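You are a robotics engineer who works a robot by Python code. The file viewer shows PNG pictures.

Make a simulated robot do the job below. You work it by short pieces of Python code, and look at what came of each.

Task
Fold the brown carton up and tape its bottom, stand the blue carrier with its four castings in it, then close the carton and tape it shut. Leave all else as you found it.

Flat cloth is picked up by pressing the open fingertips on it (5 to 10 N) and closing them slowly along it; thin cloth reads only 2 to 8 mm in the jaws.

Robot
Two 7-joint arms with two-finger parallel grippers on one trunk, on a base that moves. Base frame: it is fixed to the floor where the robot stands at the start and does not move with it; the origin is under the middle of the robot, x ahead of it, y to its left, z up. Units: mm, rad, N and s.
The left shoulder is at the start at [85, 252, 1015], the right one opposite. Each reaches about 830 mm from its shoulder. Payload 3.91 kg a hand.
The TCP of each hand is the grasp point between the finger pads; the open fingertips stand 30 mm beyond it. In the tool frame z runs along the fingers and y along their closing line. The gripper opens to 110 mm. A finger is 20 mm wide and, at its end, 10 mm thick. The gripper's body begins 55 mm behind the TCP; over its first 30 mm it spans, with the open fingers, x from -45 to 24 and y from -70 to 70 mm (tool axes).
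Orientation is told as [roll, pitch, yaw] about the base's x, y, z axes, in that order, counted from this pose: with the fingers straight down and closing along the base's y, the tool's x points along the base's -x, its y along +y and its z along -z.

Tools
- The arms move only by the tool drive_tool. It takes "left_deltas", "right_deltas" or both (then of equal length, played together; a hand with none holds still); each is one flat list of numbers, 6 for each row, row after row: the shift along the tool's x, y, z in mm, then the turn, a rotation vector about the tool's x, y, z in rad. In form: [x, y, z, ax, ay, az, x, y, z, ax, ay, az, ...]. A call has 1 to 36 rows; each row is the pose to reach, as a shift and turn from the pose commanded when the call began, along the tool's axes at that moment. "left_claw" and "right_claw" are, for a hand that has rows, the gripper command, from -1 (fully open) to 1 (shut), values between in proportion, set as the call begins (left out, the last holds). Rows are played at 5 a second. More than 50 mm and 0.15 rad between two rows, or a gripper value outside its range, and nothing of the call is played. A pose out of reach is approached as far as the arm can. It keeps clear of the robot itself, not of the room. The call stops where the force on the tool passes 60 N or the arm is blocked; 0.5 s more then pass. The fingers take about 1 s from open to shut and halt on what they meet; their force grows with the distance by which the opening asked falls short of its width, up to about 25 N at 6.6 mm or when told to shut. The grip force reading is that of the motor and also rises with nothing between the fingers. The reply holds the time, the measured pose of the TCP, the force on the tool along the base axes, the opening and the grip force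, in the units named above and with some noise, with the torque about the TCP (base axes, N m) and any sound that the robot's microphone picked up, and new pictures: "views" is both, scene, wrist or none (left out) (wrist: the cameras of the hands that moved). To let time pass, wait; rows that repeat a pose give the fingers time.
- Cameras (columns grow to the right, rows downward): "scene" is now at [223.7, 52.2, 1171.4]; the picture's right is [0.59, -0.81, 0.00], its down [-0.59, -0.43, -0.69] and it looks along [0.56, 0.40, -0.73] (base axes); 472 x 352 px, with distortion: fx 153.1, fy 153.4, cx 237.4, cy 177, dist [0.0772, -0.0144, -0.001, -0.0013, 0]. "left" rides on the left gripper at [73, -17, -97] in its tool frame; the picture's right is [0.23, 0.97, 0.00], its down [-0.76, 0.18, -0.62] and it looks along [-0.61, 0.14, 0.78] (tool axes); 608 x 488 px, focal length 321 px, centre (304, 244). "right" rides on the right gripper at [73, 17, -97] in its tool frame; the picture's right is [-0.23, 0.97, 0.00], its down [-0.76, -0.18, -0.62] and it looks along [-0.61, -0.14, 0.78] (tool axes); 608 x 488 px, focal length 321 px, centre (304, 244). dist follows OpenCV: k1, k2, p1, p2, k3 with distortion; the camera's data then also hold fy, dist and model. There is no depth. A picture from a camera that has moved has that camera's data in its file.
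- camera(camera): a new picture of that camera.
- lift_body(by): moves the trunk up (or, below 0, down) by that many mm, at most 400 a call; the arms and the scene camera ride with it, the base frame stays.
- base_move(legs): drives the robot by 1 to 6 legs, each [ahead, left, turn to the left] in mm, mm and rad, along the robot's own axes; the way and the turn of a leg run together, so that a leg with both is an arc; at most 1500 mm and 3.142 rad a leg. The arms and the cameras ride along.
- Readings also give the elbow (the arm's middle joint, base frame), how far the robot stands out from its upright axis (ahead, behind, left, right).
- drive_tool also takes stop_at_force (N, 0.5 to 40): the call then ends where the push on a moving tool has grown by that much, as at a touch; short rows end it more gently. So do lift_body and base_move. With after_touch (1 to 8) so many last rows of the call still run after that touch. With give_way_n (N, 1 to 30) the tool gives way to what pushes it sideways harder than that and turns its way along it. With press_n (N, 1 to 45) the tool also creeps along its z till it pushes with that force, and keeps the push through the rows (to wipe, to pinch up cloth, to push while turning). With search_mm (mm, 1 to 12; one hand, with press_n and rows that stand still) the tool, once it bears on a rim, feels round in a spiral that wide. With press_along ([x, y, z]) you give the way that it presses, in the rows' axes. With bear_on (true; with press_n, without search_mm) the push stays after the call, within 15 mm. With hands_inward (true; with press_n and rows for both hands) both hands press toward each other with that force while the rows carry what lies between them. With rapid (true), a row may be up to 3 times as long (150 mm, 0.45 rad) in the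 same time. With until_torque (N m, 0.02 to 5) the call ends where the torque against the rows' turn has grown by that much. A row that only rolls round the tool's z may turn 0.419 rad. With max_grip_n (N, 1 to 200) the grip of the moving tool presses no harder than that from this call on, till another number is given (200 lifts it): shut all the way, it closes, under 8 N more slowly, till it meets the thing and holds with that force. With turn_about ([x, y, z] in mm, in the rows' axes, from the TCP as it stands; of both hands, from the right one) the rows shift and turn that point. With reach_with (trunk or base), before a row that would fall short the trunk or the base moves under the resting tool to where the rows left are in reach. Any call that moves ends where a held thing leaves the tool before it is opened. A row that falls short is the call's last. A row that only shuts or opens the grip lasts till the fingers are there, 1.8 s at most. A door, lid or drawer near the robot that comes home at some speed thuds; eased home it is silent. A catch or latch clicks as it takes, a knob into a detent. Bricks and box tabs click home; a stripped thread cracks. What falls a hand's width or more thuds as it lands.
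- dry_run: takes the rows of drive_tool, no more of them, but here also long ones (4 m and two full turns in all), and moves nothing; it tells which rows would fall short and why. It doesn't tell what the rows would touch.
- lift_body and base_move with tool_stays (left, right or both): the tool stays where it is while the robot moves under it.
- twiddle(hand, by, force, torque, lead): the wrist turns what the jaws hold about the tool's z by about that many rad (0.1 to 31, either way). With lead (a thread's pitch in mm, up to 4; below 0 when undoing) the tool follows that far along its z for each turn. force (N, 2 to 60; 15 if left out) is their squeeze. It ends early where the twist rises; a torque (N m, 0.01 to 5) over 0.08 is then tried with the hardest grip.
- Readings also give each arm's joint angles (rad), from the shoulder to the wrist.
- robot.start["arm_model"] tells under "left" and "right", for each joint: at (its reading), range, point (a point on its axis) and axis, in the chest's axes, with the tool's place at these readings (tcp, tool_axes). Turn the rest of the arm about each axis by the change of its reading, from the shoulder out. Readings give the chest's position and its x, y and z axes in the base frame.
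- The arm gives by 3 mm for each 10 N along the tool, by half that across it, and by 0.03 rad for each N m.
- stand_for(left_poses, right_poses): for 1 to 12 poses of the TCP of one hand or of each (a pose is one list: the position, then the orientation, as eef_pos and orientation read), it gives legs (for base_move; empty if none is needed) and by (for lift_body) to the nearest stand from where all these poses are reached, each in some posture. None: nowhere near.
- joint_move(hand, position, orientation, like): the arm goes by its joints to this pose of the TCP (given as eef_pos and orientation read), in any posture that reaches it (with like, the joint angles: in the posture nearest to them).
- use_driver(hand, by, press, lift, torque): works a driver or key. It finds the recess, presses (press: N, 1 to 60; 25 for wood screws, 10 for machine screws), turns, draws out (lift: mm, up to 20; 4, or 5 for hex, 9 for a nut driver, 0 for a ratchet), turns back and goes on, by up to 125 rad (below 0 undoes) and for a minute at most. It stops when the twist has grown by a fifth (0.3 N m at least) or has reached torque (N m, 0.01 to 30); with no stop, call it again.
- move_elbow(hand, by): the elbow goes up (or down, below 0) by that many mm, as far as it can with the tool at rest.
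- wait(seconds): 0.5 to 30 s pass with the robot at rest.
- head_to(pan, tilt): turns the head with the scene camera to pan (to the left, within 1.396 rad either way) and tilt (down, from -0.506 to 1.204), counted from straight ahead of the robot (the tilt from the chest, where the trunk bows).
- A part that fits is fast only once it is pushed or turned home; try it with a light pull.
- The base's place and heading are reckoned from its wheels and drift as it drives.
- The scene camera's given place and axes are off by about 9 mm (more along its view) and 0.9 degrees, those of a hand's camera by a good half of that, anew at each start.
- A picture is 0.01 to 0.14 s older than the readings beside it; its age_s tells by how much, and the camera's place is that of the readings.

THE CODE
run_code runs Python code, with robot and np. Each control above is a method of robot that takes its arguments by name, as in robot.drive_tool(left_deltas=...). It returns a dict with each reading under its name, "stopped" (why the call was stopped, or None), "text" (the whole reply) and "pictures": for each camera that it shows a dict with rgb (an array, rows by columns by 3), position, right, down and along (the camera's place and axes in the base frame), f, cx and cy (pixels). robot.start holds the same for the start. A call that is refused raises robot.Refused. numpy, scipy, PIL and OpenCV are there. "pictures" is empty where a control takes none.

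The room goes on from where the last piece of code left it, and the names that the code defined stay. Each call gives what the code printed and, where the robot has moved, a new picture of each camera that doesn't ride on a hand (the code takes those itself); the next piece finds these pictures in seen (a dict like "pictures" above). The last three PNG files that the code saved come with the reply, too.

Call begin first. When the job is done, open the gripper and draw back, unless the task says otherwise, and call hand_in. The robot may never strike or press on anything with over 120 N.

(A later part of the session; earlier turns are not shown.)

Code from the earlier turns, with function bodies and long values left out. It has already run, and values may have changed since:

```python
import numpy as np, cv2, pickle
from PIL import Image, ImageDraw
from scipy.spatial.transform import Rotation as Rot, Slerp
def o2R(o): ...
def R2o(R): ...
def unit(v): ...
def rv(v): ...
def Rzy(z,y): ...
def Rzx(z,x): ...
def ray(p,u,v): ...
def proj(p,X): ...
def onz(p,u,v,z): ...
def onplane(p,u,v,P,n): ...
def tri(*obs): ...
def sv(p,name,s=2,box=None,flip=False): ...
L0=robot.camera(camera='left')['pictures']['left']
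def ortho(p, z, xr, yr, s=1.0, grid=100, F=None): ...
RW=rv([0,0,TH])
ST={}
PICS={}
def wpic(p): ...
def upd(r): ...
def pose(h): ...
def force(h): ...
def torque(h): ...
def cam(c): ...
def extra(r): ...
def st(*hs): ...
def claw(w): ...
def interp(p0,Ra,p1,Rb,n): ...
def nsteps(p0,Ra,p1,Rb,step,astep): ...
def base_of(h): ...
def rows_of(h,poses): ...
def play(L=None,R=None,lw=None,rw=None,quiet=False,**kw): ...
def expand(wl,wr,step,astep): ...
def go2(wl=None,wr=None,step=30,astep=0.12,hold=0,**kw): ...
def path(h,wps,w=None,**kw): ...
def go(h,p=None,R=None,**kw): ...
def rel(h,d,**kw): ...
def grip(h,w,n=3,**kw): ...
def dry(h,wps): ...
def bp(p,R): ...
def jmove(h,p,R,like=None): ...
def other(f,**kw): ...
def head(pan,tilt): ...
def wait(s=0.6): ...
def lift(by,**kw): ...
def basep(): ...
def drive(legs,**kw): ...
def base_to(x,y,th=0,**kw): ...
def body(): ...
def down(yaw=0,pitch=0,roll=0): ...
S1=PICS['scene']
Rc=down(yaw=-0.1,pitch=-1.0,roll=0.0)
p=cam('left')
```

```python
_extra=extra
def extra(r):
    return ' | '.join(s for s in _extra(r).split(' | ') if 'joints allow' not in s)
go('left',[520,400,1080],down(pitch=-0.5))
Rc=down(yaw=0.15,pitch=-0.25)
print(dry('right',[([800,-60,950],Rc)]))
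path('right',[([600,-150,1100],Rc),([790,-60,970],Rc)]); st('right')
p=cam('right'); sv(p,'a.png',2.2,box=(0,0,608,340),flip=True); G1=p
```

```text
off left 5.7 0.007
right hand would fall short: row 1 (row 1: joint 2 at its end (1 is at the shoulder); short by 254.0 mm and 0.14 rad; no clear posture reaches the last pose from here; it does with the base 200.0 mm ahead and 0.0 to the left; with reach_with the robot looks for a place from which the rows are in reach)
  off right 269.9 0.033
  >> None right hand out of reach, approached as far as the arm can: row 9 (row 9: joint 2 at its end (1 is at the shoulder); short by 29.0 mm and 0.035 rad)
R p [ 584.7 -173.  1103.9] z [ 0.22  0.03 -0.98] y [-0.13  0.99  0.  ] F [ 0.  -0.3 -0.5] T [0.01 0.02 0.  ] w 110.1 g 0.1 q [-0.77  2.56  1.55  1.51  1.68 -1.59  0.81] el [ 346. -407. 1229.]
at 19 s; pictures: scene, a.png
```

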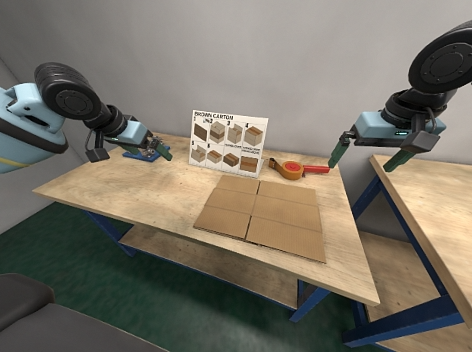

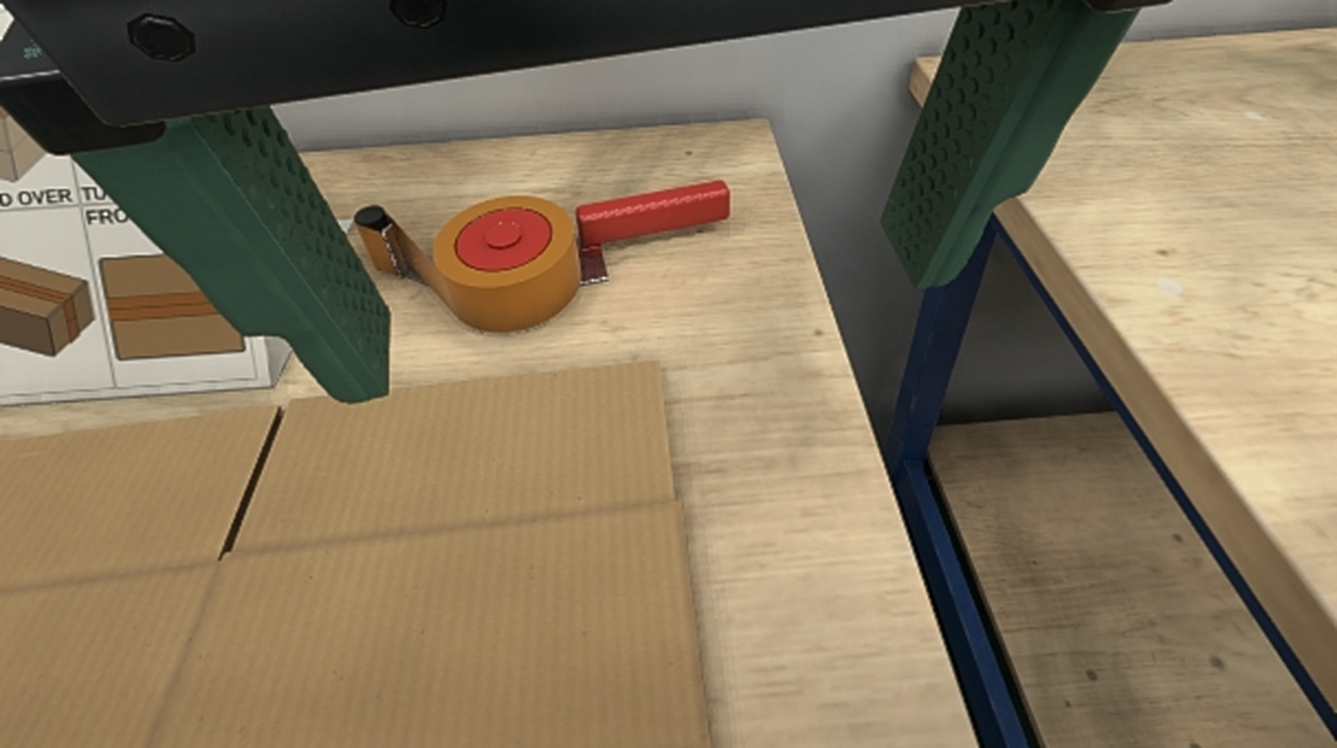

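```python
lib4=r'''
from scipy.optimize import least_squares
AM=robot.start['arm_model']
def chest():
    return RW.T@np.array(ST['chest position'],float), RW.T@np.array(ST['chest axes'],float).T
def _rot(a,t):
    K=np.array([[0,-a[2],a[1]],[a[2],0,-a[0]],[-a[1],a[0],0]]); return np.eye(3)+np.sin(t)*K+(1-np.cos(t))*K@K
AMn={h:dict(at=np.array(AM[h]['at']),ax=[unit(a) for a in AM[h]['axis']],pt=np.array(AM[h]['point']),tcp=np.array(AM[h]['tcp']),R=Rot.from_matrix(np.array(AM[h]['tool_axes']).T).as_matrix(),rg=np.array(AM[h]['range'])) for h in AM}
def fk(h,q,ch=None,full=False):
    m=AMn[h]; t,R=ch if ch is not None else chest(); t=t.copy(); pts=[];axs=[]
    for i in range(7):
        pts.append(R@m['pt'][i]+t); axs.append(R@m['ax'][i])
        Ri=_rot(m['ax'][i],q[i]-m['at'][i]); t=t+R@(m['pt'][i]-Ri@m['pt'][i]); R=R@Ri
    out=(R@m['tcp']+t,R@m['R'])
    return out+(np.array(pts),np.array(axs)) if full else out
def ik(h,p,R,q0,ch=None,mid=0.0,it=60,marg=0.03):
    rg=AMn[h]['rg']; lo=rg[:,0]+marg; hi=rg[:,1]-marg; q=np.clip(np.array(q0,float),lo,hi); ch=ch if ch is not None else chest(); p=np.array(p,float)
    c=(lo+hi)/2; s=(hi-lo)/2
    for k in range(it):
        pp,RR,pts,axs=fk(h,q,ch,True)
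        e=np.r_[(p-pp)/300,Rot.from_matrix(R@RR.T).as_rotvec()]
        J=np.vstack([np.cross(axs,pp-pts).T/300,axs.T])
        act=np.ones(7,bool)
        for _ in range(3):
            Ja=J*act; Jp=Ja.T@np.linalg.inv(Ja@Ja.T+1e-3*np.eye(6)); dq=Jp@e
            if mid and k<it-12: dq+=act*((np.eye(7)-Jp@Ja)@(-mid*((q-c)/s)**5/s))
            bad=((q<=lo+1e-9)&(dq<0))|((q>=hi-1e-9)&(dq>0))
            if not (bad&act).any(): break
            act&=~bad
        n=np.abs(dq).max()
        if n>0.3: dq*=0.3/n
        q=np.clip(q+dq,lo,hi)
        if n<1e-4: break
    pp,RR=fk(h,q,ch)
    return q,float(np.linalg.norm(pp-p)+300*np.linalg.norm(Rot.from_matrix(R@RR.T).as_rotvec()))
def margin(h,q):
    rg=AMn[h]['rg']; return float(np.minimum(q-rg[:,0],rg[:,1]-q).min())
def iks(h,p,R,n=16,ch=None,show=True):
    rg=AMn[h]['rg']; rs=np.random.RandomState(0); S=[]
    for i in range(n):
        q0=np.array(ST[h+'_joint angles']) if i==0 else rs.uniform(rg[:,0],rg[:,1])*0.8
        q,e=ik(h,p,R,q0,ch,mid=0.5)
        if e<2 and all(np.abs(q-s).max()>0.5 for s in S): S.append(q)
    S.sort(key=lambda q:-margin(h,q))
    if show:
        for q in S: print(q.round(2),'m',round(margin(h,q),2),'el',fk(h,q,ch,True)[2][3].round(0))
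        if not S: print('no ik')
    return S
def Q(h): return np.array(ST[h+'_joint angles'])
'''
open('lib4.py','w').write(lib4); exec(lib4)
for h in ('left','right'): print(fk(h,Q(h))[0],pose(h)[0]); print(fk(h,Q(h))[1]-pose(h)[1])
iks('right',[600,-173,1100],Rc)
print()
iks('left',[600,173,1100],down(yaw=-0.15,pitch=-0.25))
print(fk('left',Q('left'),full=True)[2])
```

```text
[ 517.437  401.009 1075.783] [ 516.448  400.075 1075.5  ]
[[-0.001  0.001 -0.002]
 [ 0.001 -0.    -0.   ]
 [ 0.002  0.    -0.001]]
[ 585.436 -171.678 1103.788] [ 584.684 -172.967 1103.9  ]
[[ 0.     0.     0.   ]
 [ 0.     0.     0.001]
 [-0.     0.001  0.   ]]
[ 2.35  0.57 -1.59  1.47 -1.5   1.56 -2.38] m 0.44 el [ 349. -404. 1224.]
[ 2.32  0.57 -1.54  1.47  1.61 -1.59  0.76] m 0.41 el [ 352. -403. 1216.]

[ 2.35  0.55 -1.59  1.45 -1.49  1.56 -2.39] m 0.45 el [ 348.  402. 1225.]
[ 2.32  0.55 -1.54  1.45  1.62 -1.59  0.76] m 0.42 el [ 350.  402. 1217.]
[[  63.077  183.134 1133.706]
 [  62.597  253.131 1133.706]
 [  93.182  347.889 1126.052]
 [ 191.085  561.288 1119.974]
 [ 278.607  526.026 1160.56 ]
 [ 425.209  401.417 1241.851]
 [ 451.94   401.304 1193.775]]
at 19 s; pictures: none, as the robot has not moved
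```

```python
go('right',[430,-330,1150],down(pitch=-0.3)); st('right')
q,e=ik('right',[430,-330,1150],down(pitch=-0.3),Q('left')); print(q,e)
try:
    jmove('right',[430,-330,1150],down(pitch=-0.3),like=q)
except robot.Refused as ex: print(ex)
st(); body()
```

```text
R p [ 431.  -329.9 1150.7] z [ 0.3  -0.   -0.95] y [ 0.  1. -0.] F [ 0.8 -0.2 -0.7] T [-0.   -0.01  0.  ] w 110.1 g 0.1 q [-0.56  1.94  1.61  2.08  1.78 -1.75  0.91] el [ 198. -551. 1209.]
[ 2.085  1.131 -0.931  2.086  1.676 -1.977  0.948] 7.883120565882817e-05
L p [ 517.   400.2 1075.3] z [ 0.48 -0.   -0.88] y [-0.  1. -0.] F [-0.1 -0.3 -0.1] T [0.01 0.02 0.01] w 109.9 g 0.1 q [ 1.88  1.25 -0.99  1.96  1.36 -1.58  0.64] el [ 192.  561. 1120.]
R p [ 429.9 -330.2 1150.2] z [ 0.3   0.01 -0.96] y [-0.    1.    0.01] F [-0.2  0.5 -0.2] T [-0.   -0.01 -0.04] w 110.1 g 0.0 q [-0.81  1.97  1.96  2.08  1.74 -1.88  0.93] el [ 215. -545. 1176.]
base [0.675 0.777 0.008] chest [  49.    0. 1134.] ax [ 0.86  0.19 -0.47] travel [-394.0, 120.0] out [544.0, 295.0, 634.0, 621.0] t 27.6
at 28 s; pictures: scene
```

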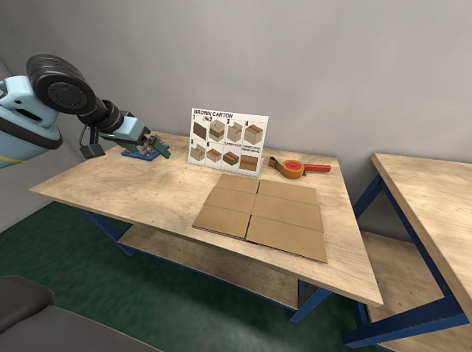

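```python
try:
    r=jmove('right',[517,-400,1090],down(pitch=-0.5),like=Q('left'))
except robot.Refused as ex: print(ex)
st(); body()
```

```text
L p [ 516.8  400.1 1075.7] z [ 0.48 -0.   -0.88] y [-0.  1. -0.] F [-0.4 -0.6 -0.1] T [-0.03  0.01 -0.01] w 109.9 g 0.1 q [ 1.9   1.24 -0.98  1.95  1.37 -1.59  0.64] el [ 196.  560. 1112.]
R p [ 517.3 -399.4 1090.3] z [ 0.48  0.   -0.88] y [0. 1. 0.] F [-0.2 -1.   0.4] T [-0.   -0.02 -0.02] w 110.1 g 0.2 q [-1.18  1.88  2.12  1.94  1.4  -1.61  0.64] el [ 200. -559. 1122.]
base [0.675 0.777 0.008] chest [  50.   -0. 1129.] ax [ 0.86  0.19 -0.47] travel [-388.0, 126.0] out [544.0, 297.0, 633.0, 634.0] t 34.0
at 34 s; pictures: scene
```

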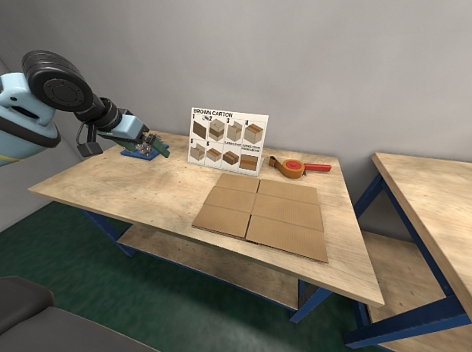

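```python
for q in [Q('right'),[-0.5,1.8,1.6,1.95,1.5,-1.5,0.6],[0,1.57,1.1,1.95,1.5,-1.4,0.6],[0.3,1.3,0.9,1.95,1.5,-1.3,0.6],[1.0,1.15,0.2,1.95,1.5,-1.3,0.6],[1.6,1.1,-0.5,1.95,1.4,-1.4,0.6]]:
    p,R,pts,_=fk('right',np.array(q),full=True); print(q,p.round(0),R[:,2].round(2),R[:,1].round(2),pts[3].round(0))
print(tri((S1,745/2,309/2),(G1,608-920/2.2,340-60/2.2)))
```

```text
[-1.175  1.883  2.122  1.944  1.401 -1.614  0.642] [ 517. -400. 1090.] [ 0.48  0.   -0.88] [0. 1. 0.] [ 198. -560. 1123.]
[-0.5, 1.8, 1.6, 1.95, 1.5, -1.5, 0.6] [ 501. -418. 1187.] [ 0.65 -0.01 -0.76] [-0.01  1.   -0.02] [ 158. -569. 1177.]
[0, 1.57, 1.1, 1.95, 1.5, -1.4, 0.6] [ 474. -497. 1172.] [ 0.71  0.   -0.7 ] [0.14 0.98 0.15] [  96. -585. 1136.]
[0.3, 1.3, 0.9, 1.95, 1.5, -1.3, 0.6] [ 464. -530. 1157.] [ 0.84  0.14 -0.53] [0.13 0.88 0.45] [  77. -579. 1051.]
[1.0, 1.15, 0.2, 1.95, 1.5, -1.3, 0.6] [ 520. -426. 1148.] [ 0.78  0.4  -0.47] [-0.1   0.84  0.54] [ 160. -558. 1020.]
[1.6, 1.1, -0.5, 1.95, 1.4, -1.4, 0.6] [ 552. -331. 1141.] [ 0.68  0.36 -0.64] [-0.22  0.93  0.29] [ 229. -541. 1070.]
(array([1349.438, -563.702,  722.995]), [13.0, 13.0])
at 34 s; pictures: none, as the robot has not moved
```

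```python
for q in [[0,1.57,1.1,1.95,1.5,-1.4,0.6],[0.4,1.1,0.8,1.95,1.5,-1.3,0.6],[1.6,1.1,-0.5,1.95,1.4,-1.4,0.6]]:
    p,R=fk('right',np.array(q)); print(p)
    try: jmove('right',p,R,like=q)
    except robot.Refused as ex: print(ex)
    st('right')
body()
```

```text
[ 473.962 -496.947 1171.795]
R p [ 474.2 -495.5 1172.1] z [ 0.71  0.01 -0.7 ] y [0.14 0.98 0.15] F [ 0.6  0.1 -0.7] T [-0.   -0.05 -0.03] w 110.1 g 0.0 q [-0.62  1.57  1.72  1.95  1.5  -1.4   0.6 ] el [  98. -585. 1136.]
[ 465.743 -529.256 1101.977]
R p [ 466.4 -529.1 1101.6] z [ 0.83  0.26 -0.49] y [0.12 0.78 0.62] F [-1.1  0.3 -0.2] T [ 0.02  0.01 -0.01] w 110.1 g 0.0 q [-0.57  1.3   1.44  1.94  1.78 -0.9   0.57] el [  23. -583. 1082.]
[ 553.075 -330.606 1131.289]
R p [ 552.7 -331.1 1131.3] z [ 0.67  0.36 -0.65] y [-0.22  0.93  0.29] F [ 0.6 -0.1 -0.3] T [-0.01 -0.02  0.  ] w 110.1 g 0.1 q [ 1.68  1.15 -0.61  1.95  1.44 -1.34  0.61] el [ 221. -549. 1076.]
base [0.675 0.777 0.008] chest [  51.    0. 1123.] ax [ 0.86  0.19 -0.48] travel [-378.0, 137.0] out [591.0, 299.0, 633.0, 627.0] t 44.2
at 44 s; pictures: scene
```

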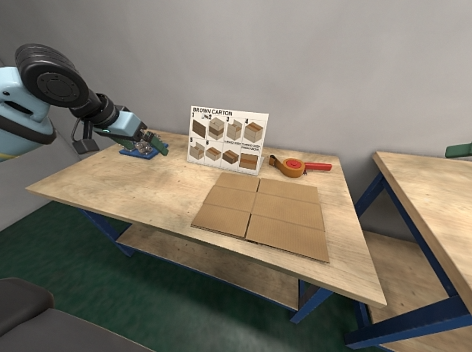

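```python
p=head(0,1.2); sv(p,'a.png',2)
Rc=down(yaw=0.2,pitch=-0.35)
path('right',[([650,-150,1050],Rc),([780,-90,960],Rc)]); st('right')
p=cam('right'); sv(p,'b.png',2.2,box=(0,0,608,340),flip=True); G2=p
```

```text
off right 25.8 0.005
  >> None right hand out of reach, approached as far as the arm can: row 14 (row 14: the arm is stretched; short by 28.0 mm and 0.0 rad)
R p [758.9 -97.5 972.8] z [ 0.33  0.06 -0.94] y [-0.2   0.98 -0.  ] F [ 0.5 -0.2 -0.2] T [ 0.01 -0.04  0.  ] w 110.1 g 0.1 q [ 2.14 -0.18 -0.86  0.08  0.85 -1.33  0.06] el [ 392. -163. 1138.]
at 50 s; pictures: scene, a.png, b.png
```

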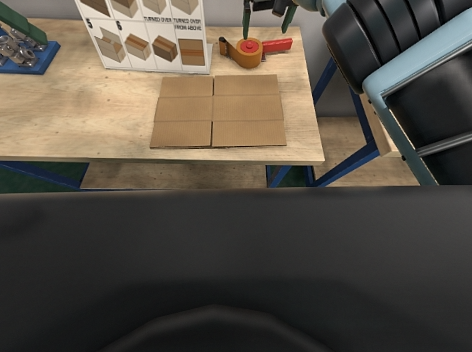

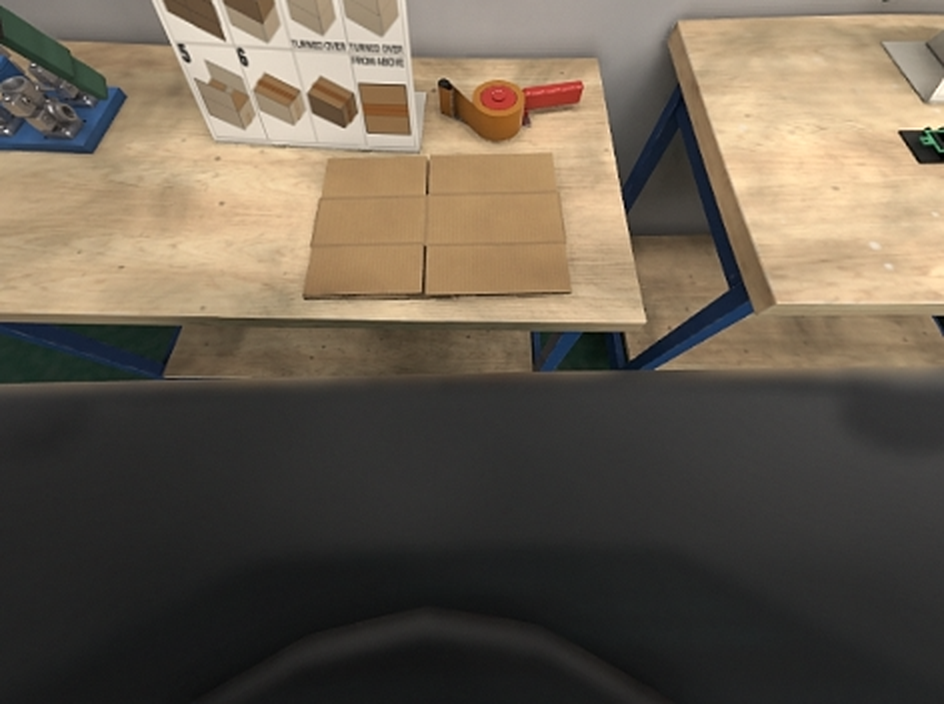

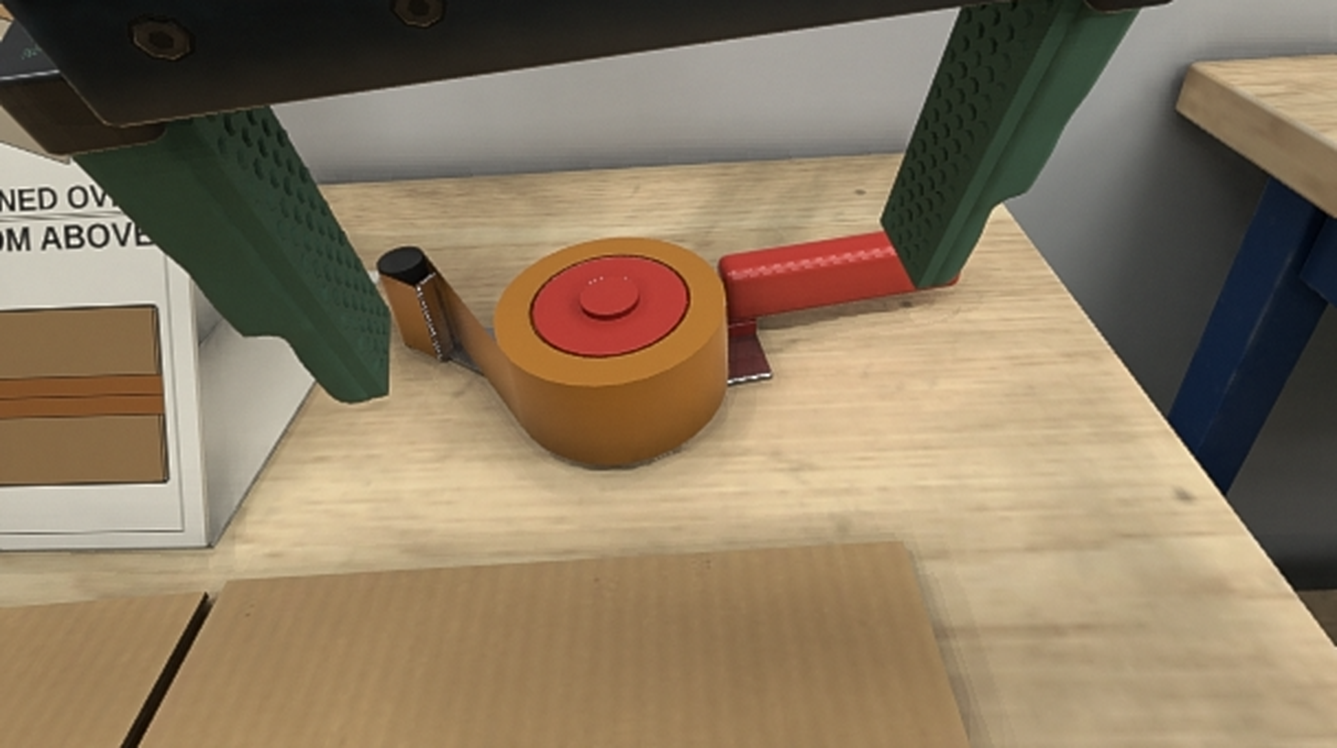

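```python
go('right',[650,-200,1050],down(pitch=-0.4))
go('left',[480,250,1000],down(pitch=0.35)); st('left')
p=cam('left'); sv(p,'a.png',2.2,box=(0,0,608,340),flip=True); B1=p
```

```text
off right 167.5 0.208
  >> None right hand out of reach, approached as far as the arm can: row 1 (row 1: joint 4 at its end (1 is at the shoulder); short by 25.0 mm and 0.035 rad)
  off left 4.5 0.009
L p [ 483.4  250.1 1003. ] z [-0.35  0.01 -0.94] y [-0.    1.    0.01] F [ 0.6 -0.3  0.4] T [ 0.02 -0.    0.  ] w 109.9 g 0.1 q [ 2.24  0.76 -1.58  1.61  1.97 -1.9   0.92] el [ 328.  461. 1149.]
at 52 s; pictures: scene, a.png
```

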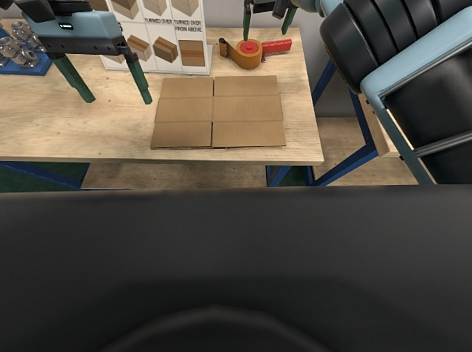

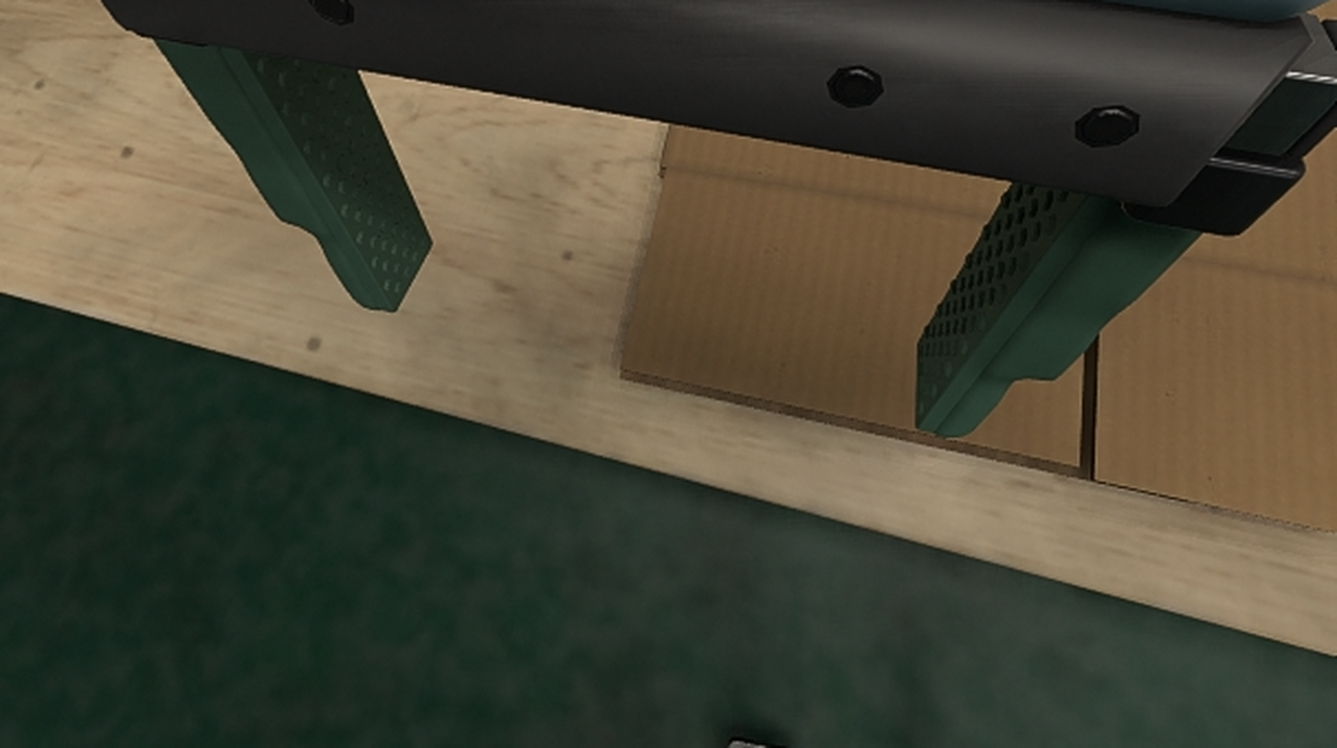

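```python
st('right')
q,e=ik('right',[600,-250,1050],down(pitch=-0.4),[1.8,0.8,-1,1.4,1.2,-1.4,0.5]); print(q,e)
jmove('right',[600,-250,1050],down(pitch=-0.4),like=q); st('right')
go('left',[470,200,1000],down(pitch=0.55)); st('left')
p=cam('left'); sv(p,'a.png',2.2,box=(0,0,608,340),flip=True); B2=p
```

```text
R p [758.5 -98.6 973. ] z [ 0.33  0.07 -0.94] y [-0.2   0.98 -0.  ] F [-0.6  0.3 -0.5] T [ 0.02  0.02 -0.04] w 110.1 g 0.1 q [ 2.13 -0.19 -0.87  0.06  0.87 -1.31  0.04] el [ 390. -163. 1148.]
[ 1.96   0.736 -1.037  1.695  1.207 -1.772  0.825] 6.538055136037964e-05
R p [ 599.9 -250.7 1049.5] z [ 0.39  0.   -0.92] y [-0.  1.  0.] F [-0.1  0.7 -0.8] T [0.02 0.02 0.02] w 110.1 g 0.1 q [ 1.99  0.75 -1.09  1.7   1.23 -1.74  0.83] el [ 333. -460. 1097.]
L p [469.8 200.6 999.6] z [-0.52 -0.   -0.86] y [ 0.  1. -0.] F [ 0.2  0.8 -0.1] T [ 0.    0.   -0.01] w 109.9 g 0.1 q [ 2.27  0.6  -1.72  1.51  2.17 -1.88  0.95] el [ 349.  420. 1168.]
at 57 s; pictures: scene, a.png
```

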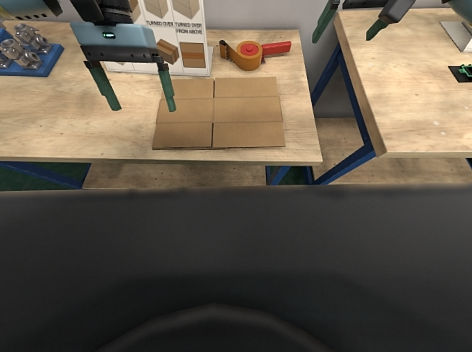

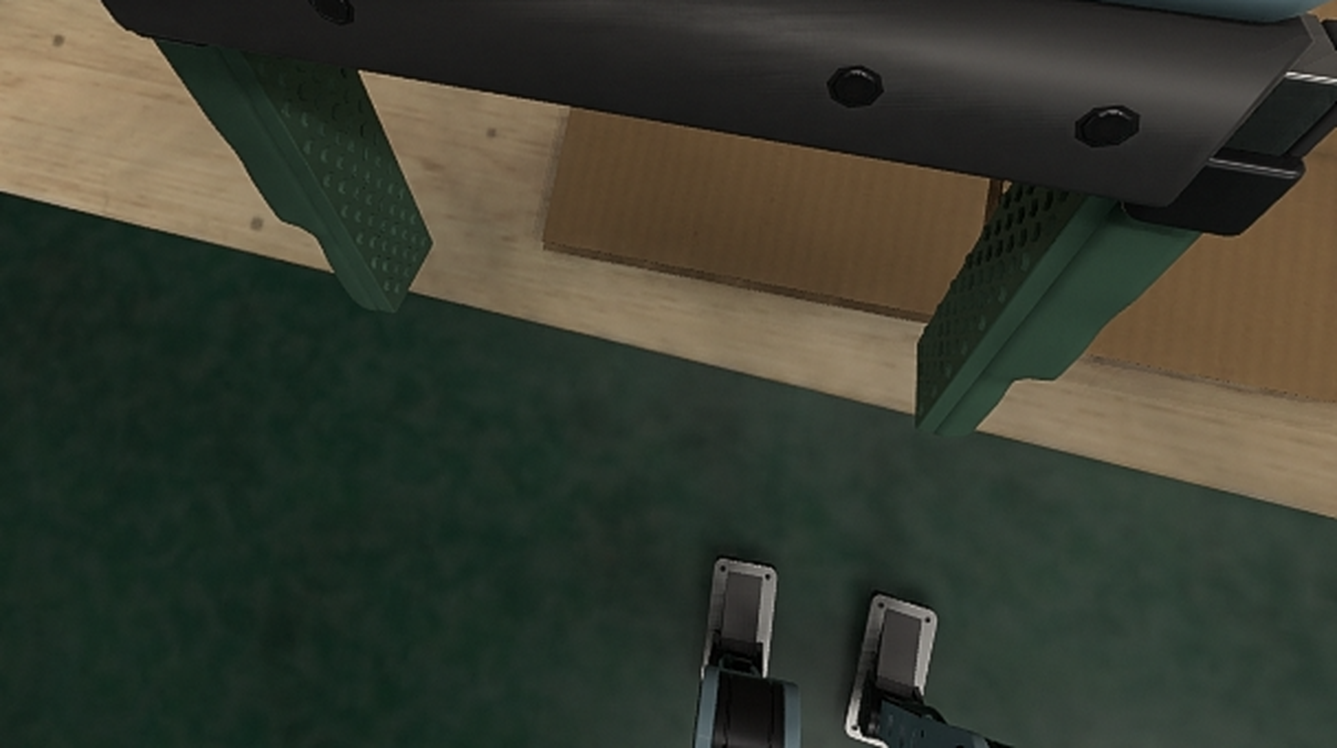

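```python
def fl(u,v,s=2.2,H=340): return 608-u/s,H-v/s
print(onz(B2,*fl(745,560),20),onz(B2,*fl(905,595),20))
print(tri((B1,*fl(621,378)),(B2,*fl(544,249)),(wpic(L0),311,143)))
go('left',[470,200,1000],down(pitch=0.95)); st('left')
p=cam('left'); sv(p,'a.png',2.2,box=(0,0,608,340),flip=True); B3=p
```

```text
[ 99.209 126.516  20.   ] [ 105.62  -101.968   20.   ]
(array([467.637, 288.706, 783.972]), [0.3, 1.5, 1.7])
L p [469.6 199.1 999.8] z [-0.81 -0.   -0.59] y [-0.  1. -0.] F [-0.7 -0.6  0.3] T [-0.04 -0.02  0.  ] w 109.9 g 0.0 q [ 2.37  0.4  -2.15  1.22  2.59 -2.01  0.7 ] el [ 373.  361. 1193.]
at 59 s; pictures: scene, a.png
```

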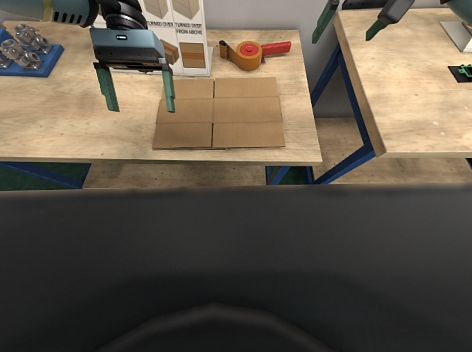

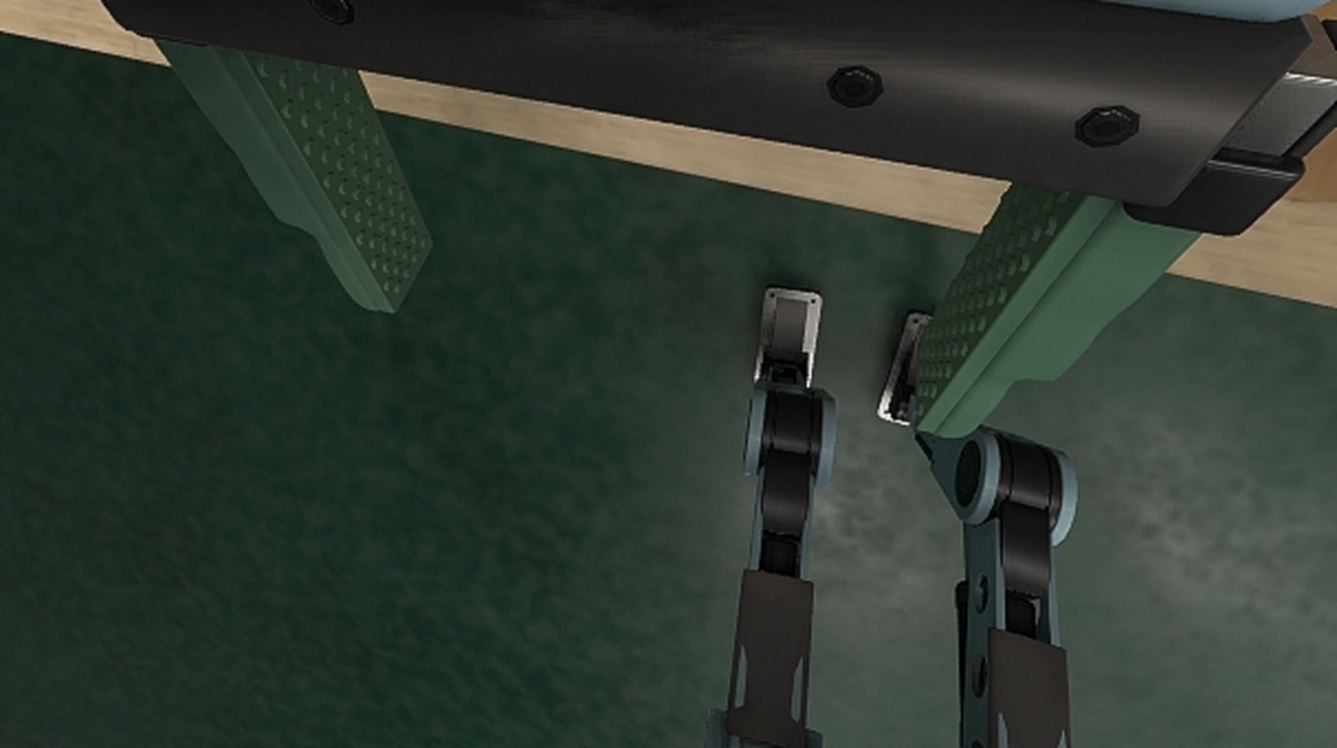

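```python
go('left',[470,330,1080],down(pitch=-0.3))
drive([[170,0,0]]); body(); st()
Rc=down(yaw=0.2,pitch=0.1)
q,e=ik('right',[900,-70,980],Rc,Q('right')); print(q,e)
```

```text
base [171.704  -0.468   0.011] chest [ 222.    2. 1120.] ax [ 0.85  0.19 -0.49] travel [-375.0, 140.0] out [620.0, 299.0, 617.0, 538.0] t 63.8
L p [ 638.1  331.9 1076.4] z [ 0.3  -0.   -0.95] y [-0.  1. -0.] F [ 0.3  0.  -1.1] T [-0.02  0.    0.04] w 109.9 g 0.1 q [ 2.66  1.16 -1.78  2.05  1.69 -1.56  0.87] el [ 369.  546. 1194.]
R p [ 771.2 -247.9 1049.3] z [ 0.39  0.   -0.92] y [-0.  1.  0.] F [ 0.3 -1.2 -1.3] T [-0.02  0.01 -0.03] w 110.1 g 0.1 q [ 1.98  0.75 -1.08  1.7   1.22 -1.74  0.83] el [ 504. -452. 1100.]
[ 2.163 -0.224 -1.259  0.065  1.248 -1.737  0.096] 73.74989802753319
at 64 s; pictures: scene
```

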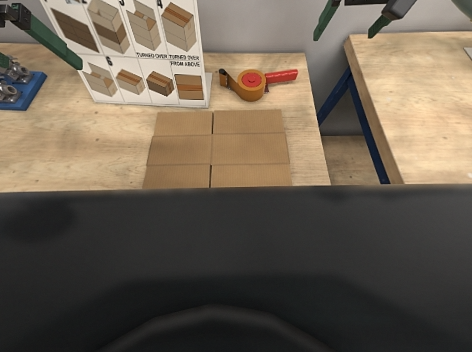

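```python
lib5=r'''
def chk(h,wps,q0=None,start=None,ch=None,step=40,astep=0.2,show=True,mid=0.15):
    q=Q(h) if q0 is None else np.array(q0,float); cur=start or (base_of(h) if q0 is None else fk(h,q,ch)); worst=0; out=[]
    for p,R in wps:
        t=(cur[0] if p is None else np.array(p,float),cur[1] if R is None else R); w=0; mm=9; 
        for pp,RR in interp(*cur,*t,nsteps(*cur,*t,step,astep)):
            q,e=ik(h,pp,RR,q,ch,mid=mid,it=22); w=max(w,e); mm=min(mm,margin(h,q))
        cur=t; worst=max(worst,w); out.append(q)
        if show: print('  chk',h[0],t[0].round(0),'err',round(w,1),'m',round(mm,2),q.round(2),'el',fk(h,q,ch,True)[2][3].round(0))
    return worst
def sgo(h,wps,**kw):
    w=chk(h,wps,show=False)
    if w>3: chk(h,wps); raise RuntimeError('not reachable')
    return path(h,wps,**kw)
def hv(h,name,s=2.0,H=340):
    p=cam(h); sv(p,name,s,box=(0,0,608,H),flip=True); return p
def fl(u,v,s=2.0,H=340): return 608-u/s,H-v/s
'''
open('lib5.py','w').write(lib5); exec(lib5)
lift(-60); body()
sgo('right',[([880,-20,900],down(yaw=0.25,pitch=-0.35))]); st('right')
G3=hv('right','a.png',2.0)
sgo('right',[([860,-60,950],down(yaw=0.7,pitch=-0.2))]); 
chk('right',[([900,-20,930],Rzx([0.35,0,-1],[0,-1,0]))])
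```

```text
base [172.214  -0.473   0.011] chest [ 231.    1. 1064.] ax [ 0.82  0.18 -0.54] travel [-315.0, 200.0] out [619.0, 313.0, 616.0, 506.0] t 65.2
R p [881.5 -22.5 898.7] z [ 0.33  0.08 -0.94] y [-0.25  0.97 -0.  ] F [ 0.6 -0.3  0.4] T [-0.01 -0.01 -0.03] w 110.1 g 0.1 q [ 1.98  0.   -1.07  0.86  0.94 -1.52  0.48] el [ 581. -221. 1011.]
  chk r [900. -20. 930.] err 0.0 m 0.28 [ 2.18 -0.12 -1.33  0.53  1.19 -1.45 -0.93] el [ 576. -180. 1070.]
at 69 s; pictures: scene, a.png
```

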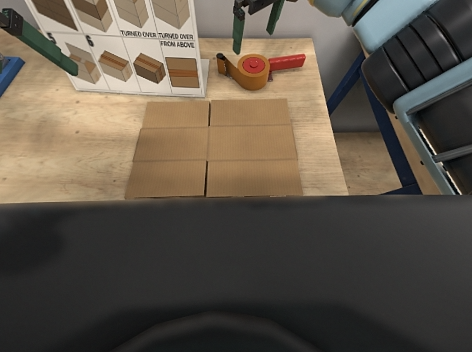

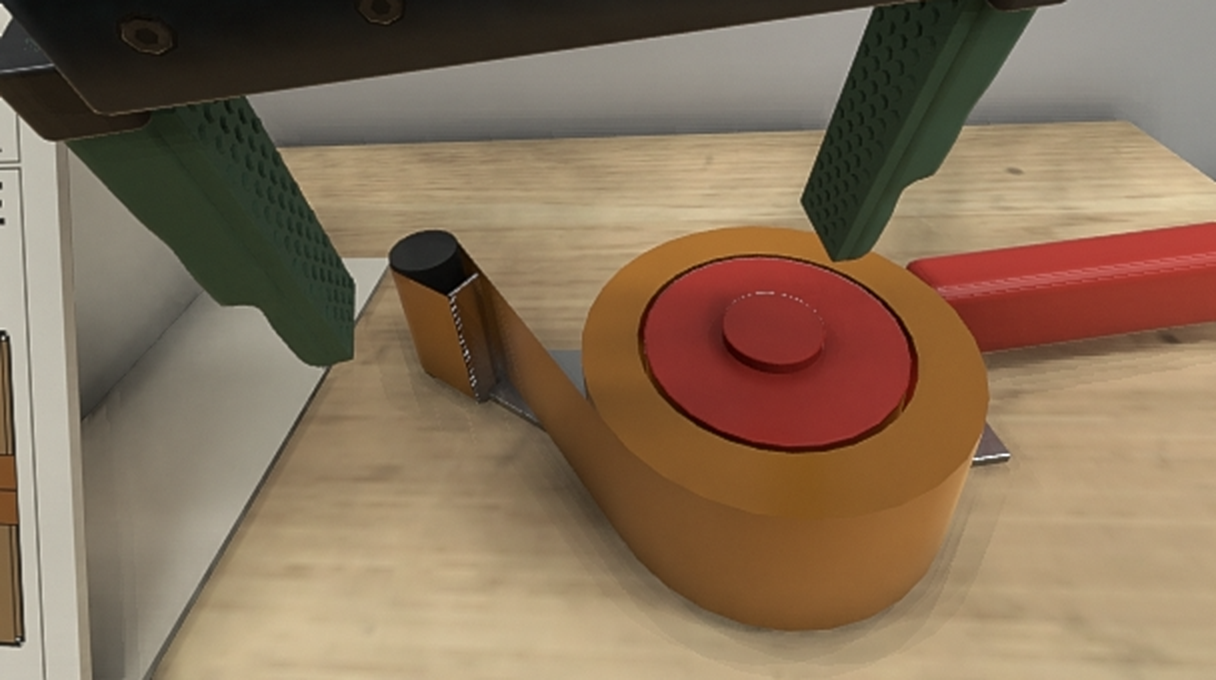

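```python
sgo('right',[([900,-20,930],Rzx([0.35,0,-1],[0,-1,0]))]); st('right')
G4=hv('right','a.png',2.0)
sgo('right',[([900,-50,930],Rzx([0.4,-0.2,-1],[0.8,-1,0]))]); st('right')
G5=hv('right','b.png',2.0)
print(G4['position'],G5['position'])
```

```text
R p [900.1 -20.4 931.2] z [ 0.33  0.   -0.94] y [-0.94 -0.01 -0.33] F [-0.1 -0.5 -0.7] T [0.01 0.01 0.03] w 110.1 g 0.0 q [ 2.14 -0.13 -1.16  0.53  1.01 -1.5  -0.96] el [ 578. -175. 1059.]
R p [901.  -50.8 932.7] z [ 0.36 -0.18 -0.91] y [-0.76 -0.62 -0.18] F [ 0.7 -0.8 -0.2] T [-0.02 -0.01 -0.02] w 110.1 g 0.1 q [ 2.15 -0.11 -1.28  0.57  0.96 -1.55 -1.57] el [ 577. -182. 1066.]
[ 851.43  -94.05 1016.8 ] [ 892.691  -99.999 1044.8  ]
at 72 s; pictures: scene, a.png, b.png
```

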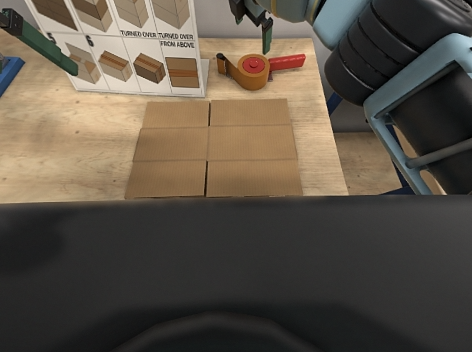

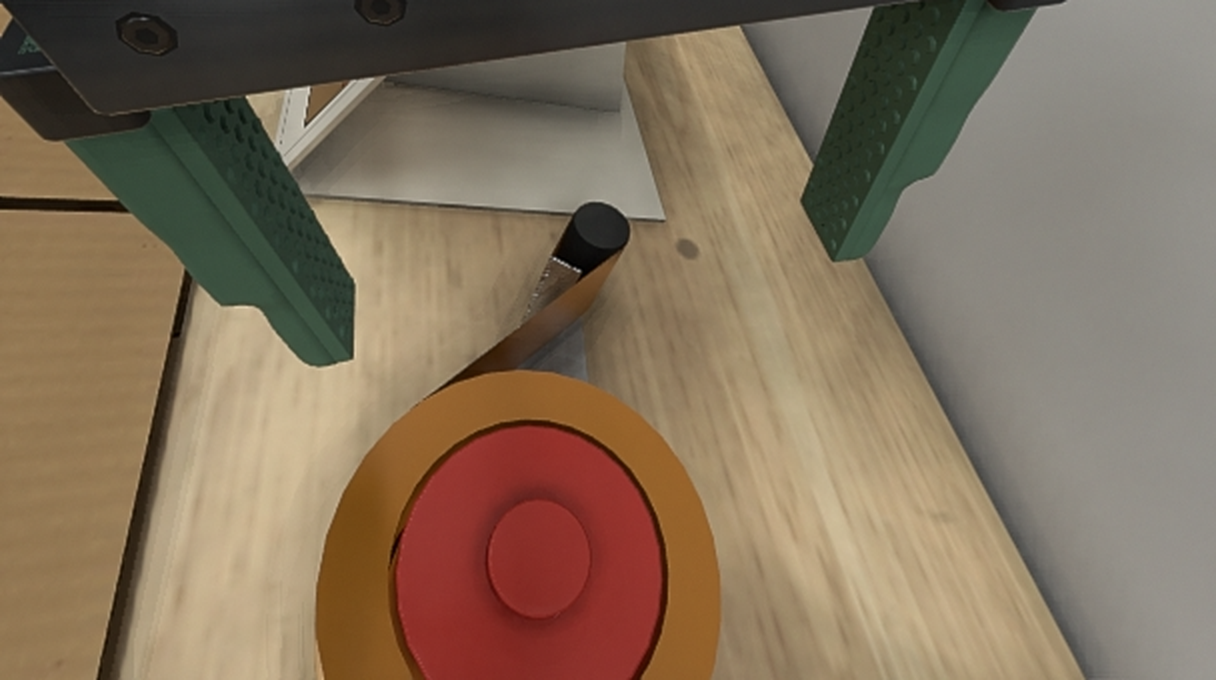

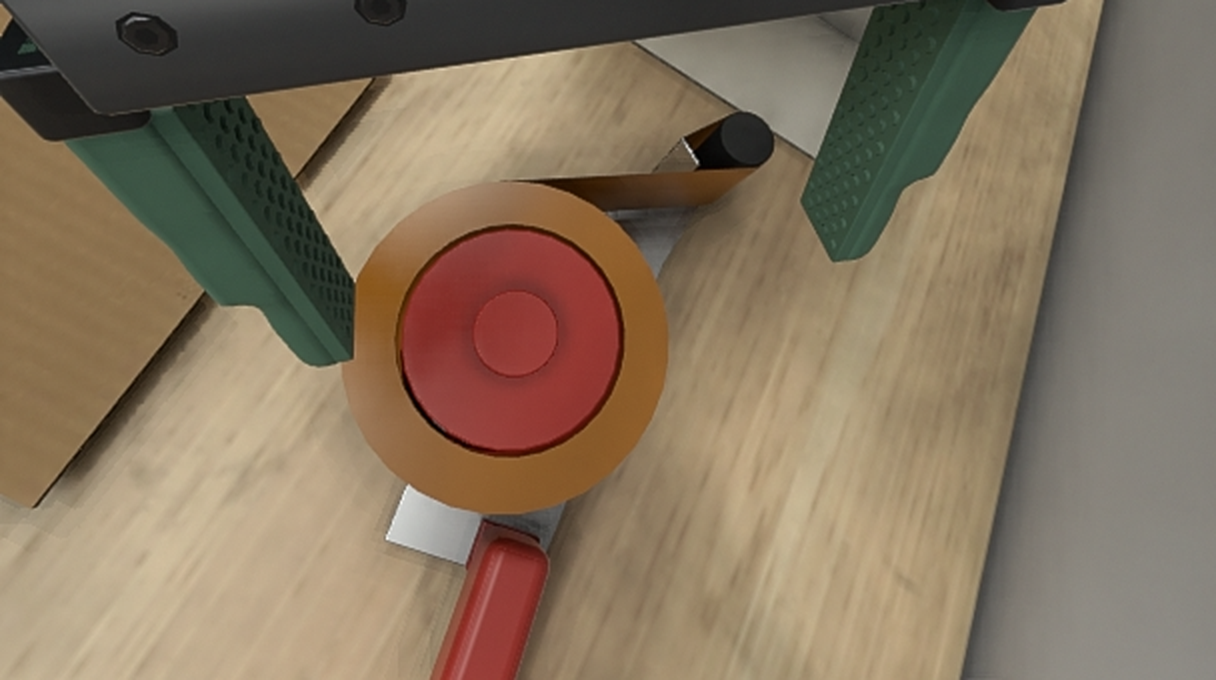

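```python
def T3(*obs): return tri(*[(p,*fl(u,v)) for p,u,v in obs])
print('roller',T3((G3,423,252),(G4,601,227),(G5,747,139)))
print('hub',T3((G3,773,328),(G4,539,558),(G5,516,334)))
print('bladetip',T3((G3,450,296),(G4,553,257),(G5,683,138)))
print('bladebase',T3((G3,478,274),(G4,581,272),(G5,699,165)))
print('plate corner',T3((G3,1009,455),(G5,386,539)))
sgo('right',[([900,-170,900],Rzx([0.4,0,-1],[-0.5,-1,0])),([900,-190,880],down(yaw=0.25,pitch=-0.3))]); st('right')
G6=hv('right','a.png',2.0)
sgo('right',[([900,-190,930],Rzx([0.4,-0.2,-1],[0.8,-1,0]))]); st('right')
G7=hv('right','b.png',2.0)
```

```text
roller (array([945.444,  44.473, 837.703]), [2.7, 1.0, 2.7])
hub (array([903.069, -63.436, 840.156]), [2.6, 1.4, 3.0])
bladetip (array([923.055,  29.946, 837.975]), [2.2, 0.6, 2.6])
bladebase (array([932.683,  23.326, 838.146]), [2.3, 1.1, 2.7])
plate corner (array([ 901.566, -136.68 ,  787.17 ]), [2.6, 2.6])
R p [ 898.9 -188.6  878.7] z [ 0.29  0.07 -0.95] y [-0.24  0.97  0.  ] F [ 0.3 -0.2 -0.4] T [-0.01  0.   -0.02] w 110.1 g 0.0 q [ 1.89  0.3  -0.93  0.96  0.95 -1.57  0.25] el [ 573. -322.  985.]
R p [ 899.8 -190.1  929.5] z [ 0.36 -0.18 -0.91] y [-0.76 -0.62 -0.18] F [-0.2  0.4 -0.5] T [ 0.02 -0.    0.01] w 110.1 g 0.0 q [ 2.12  0.31 -1.3   1.    1.03 -1.59 -1.59] el [ 573. -323. 1044.]
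at 80 s; pictures: scene, a.png, b.png
```

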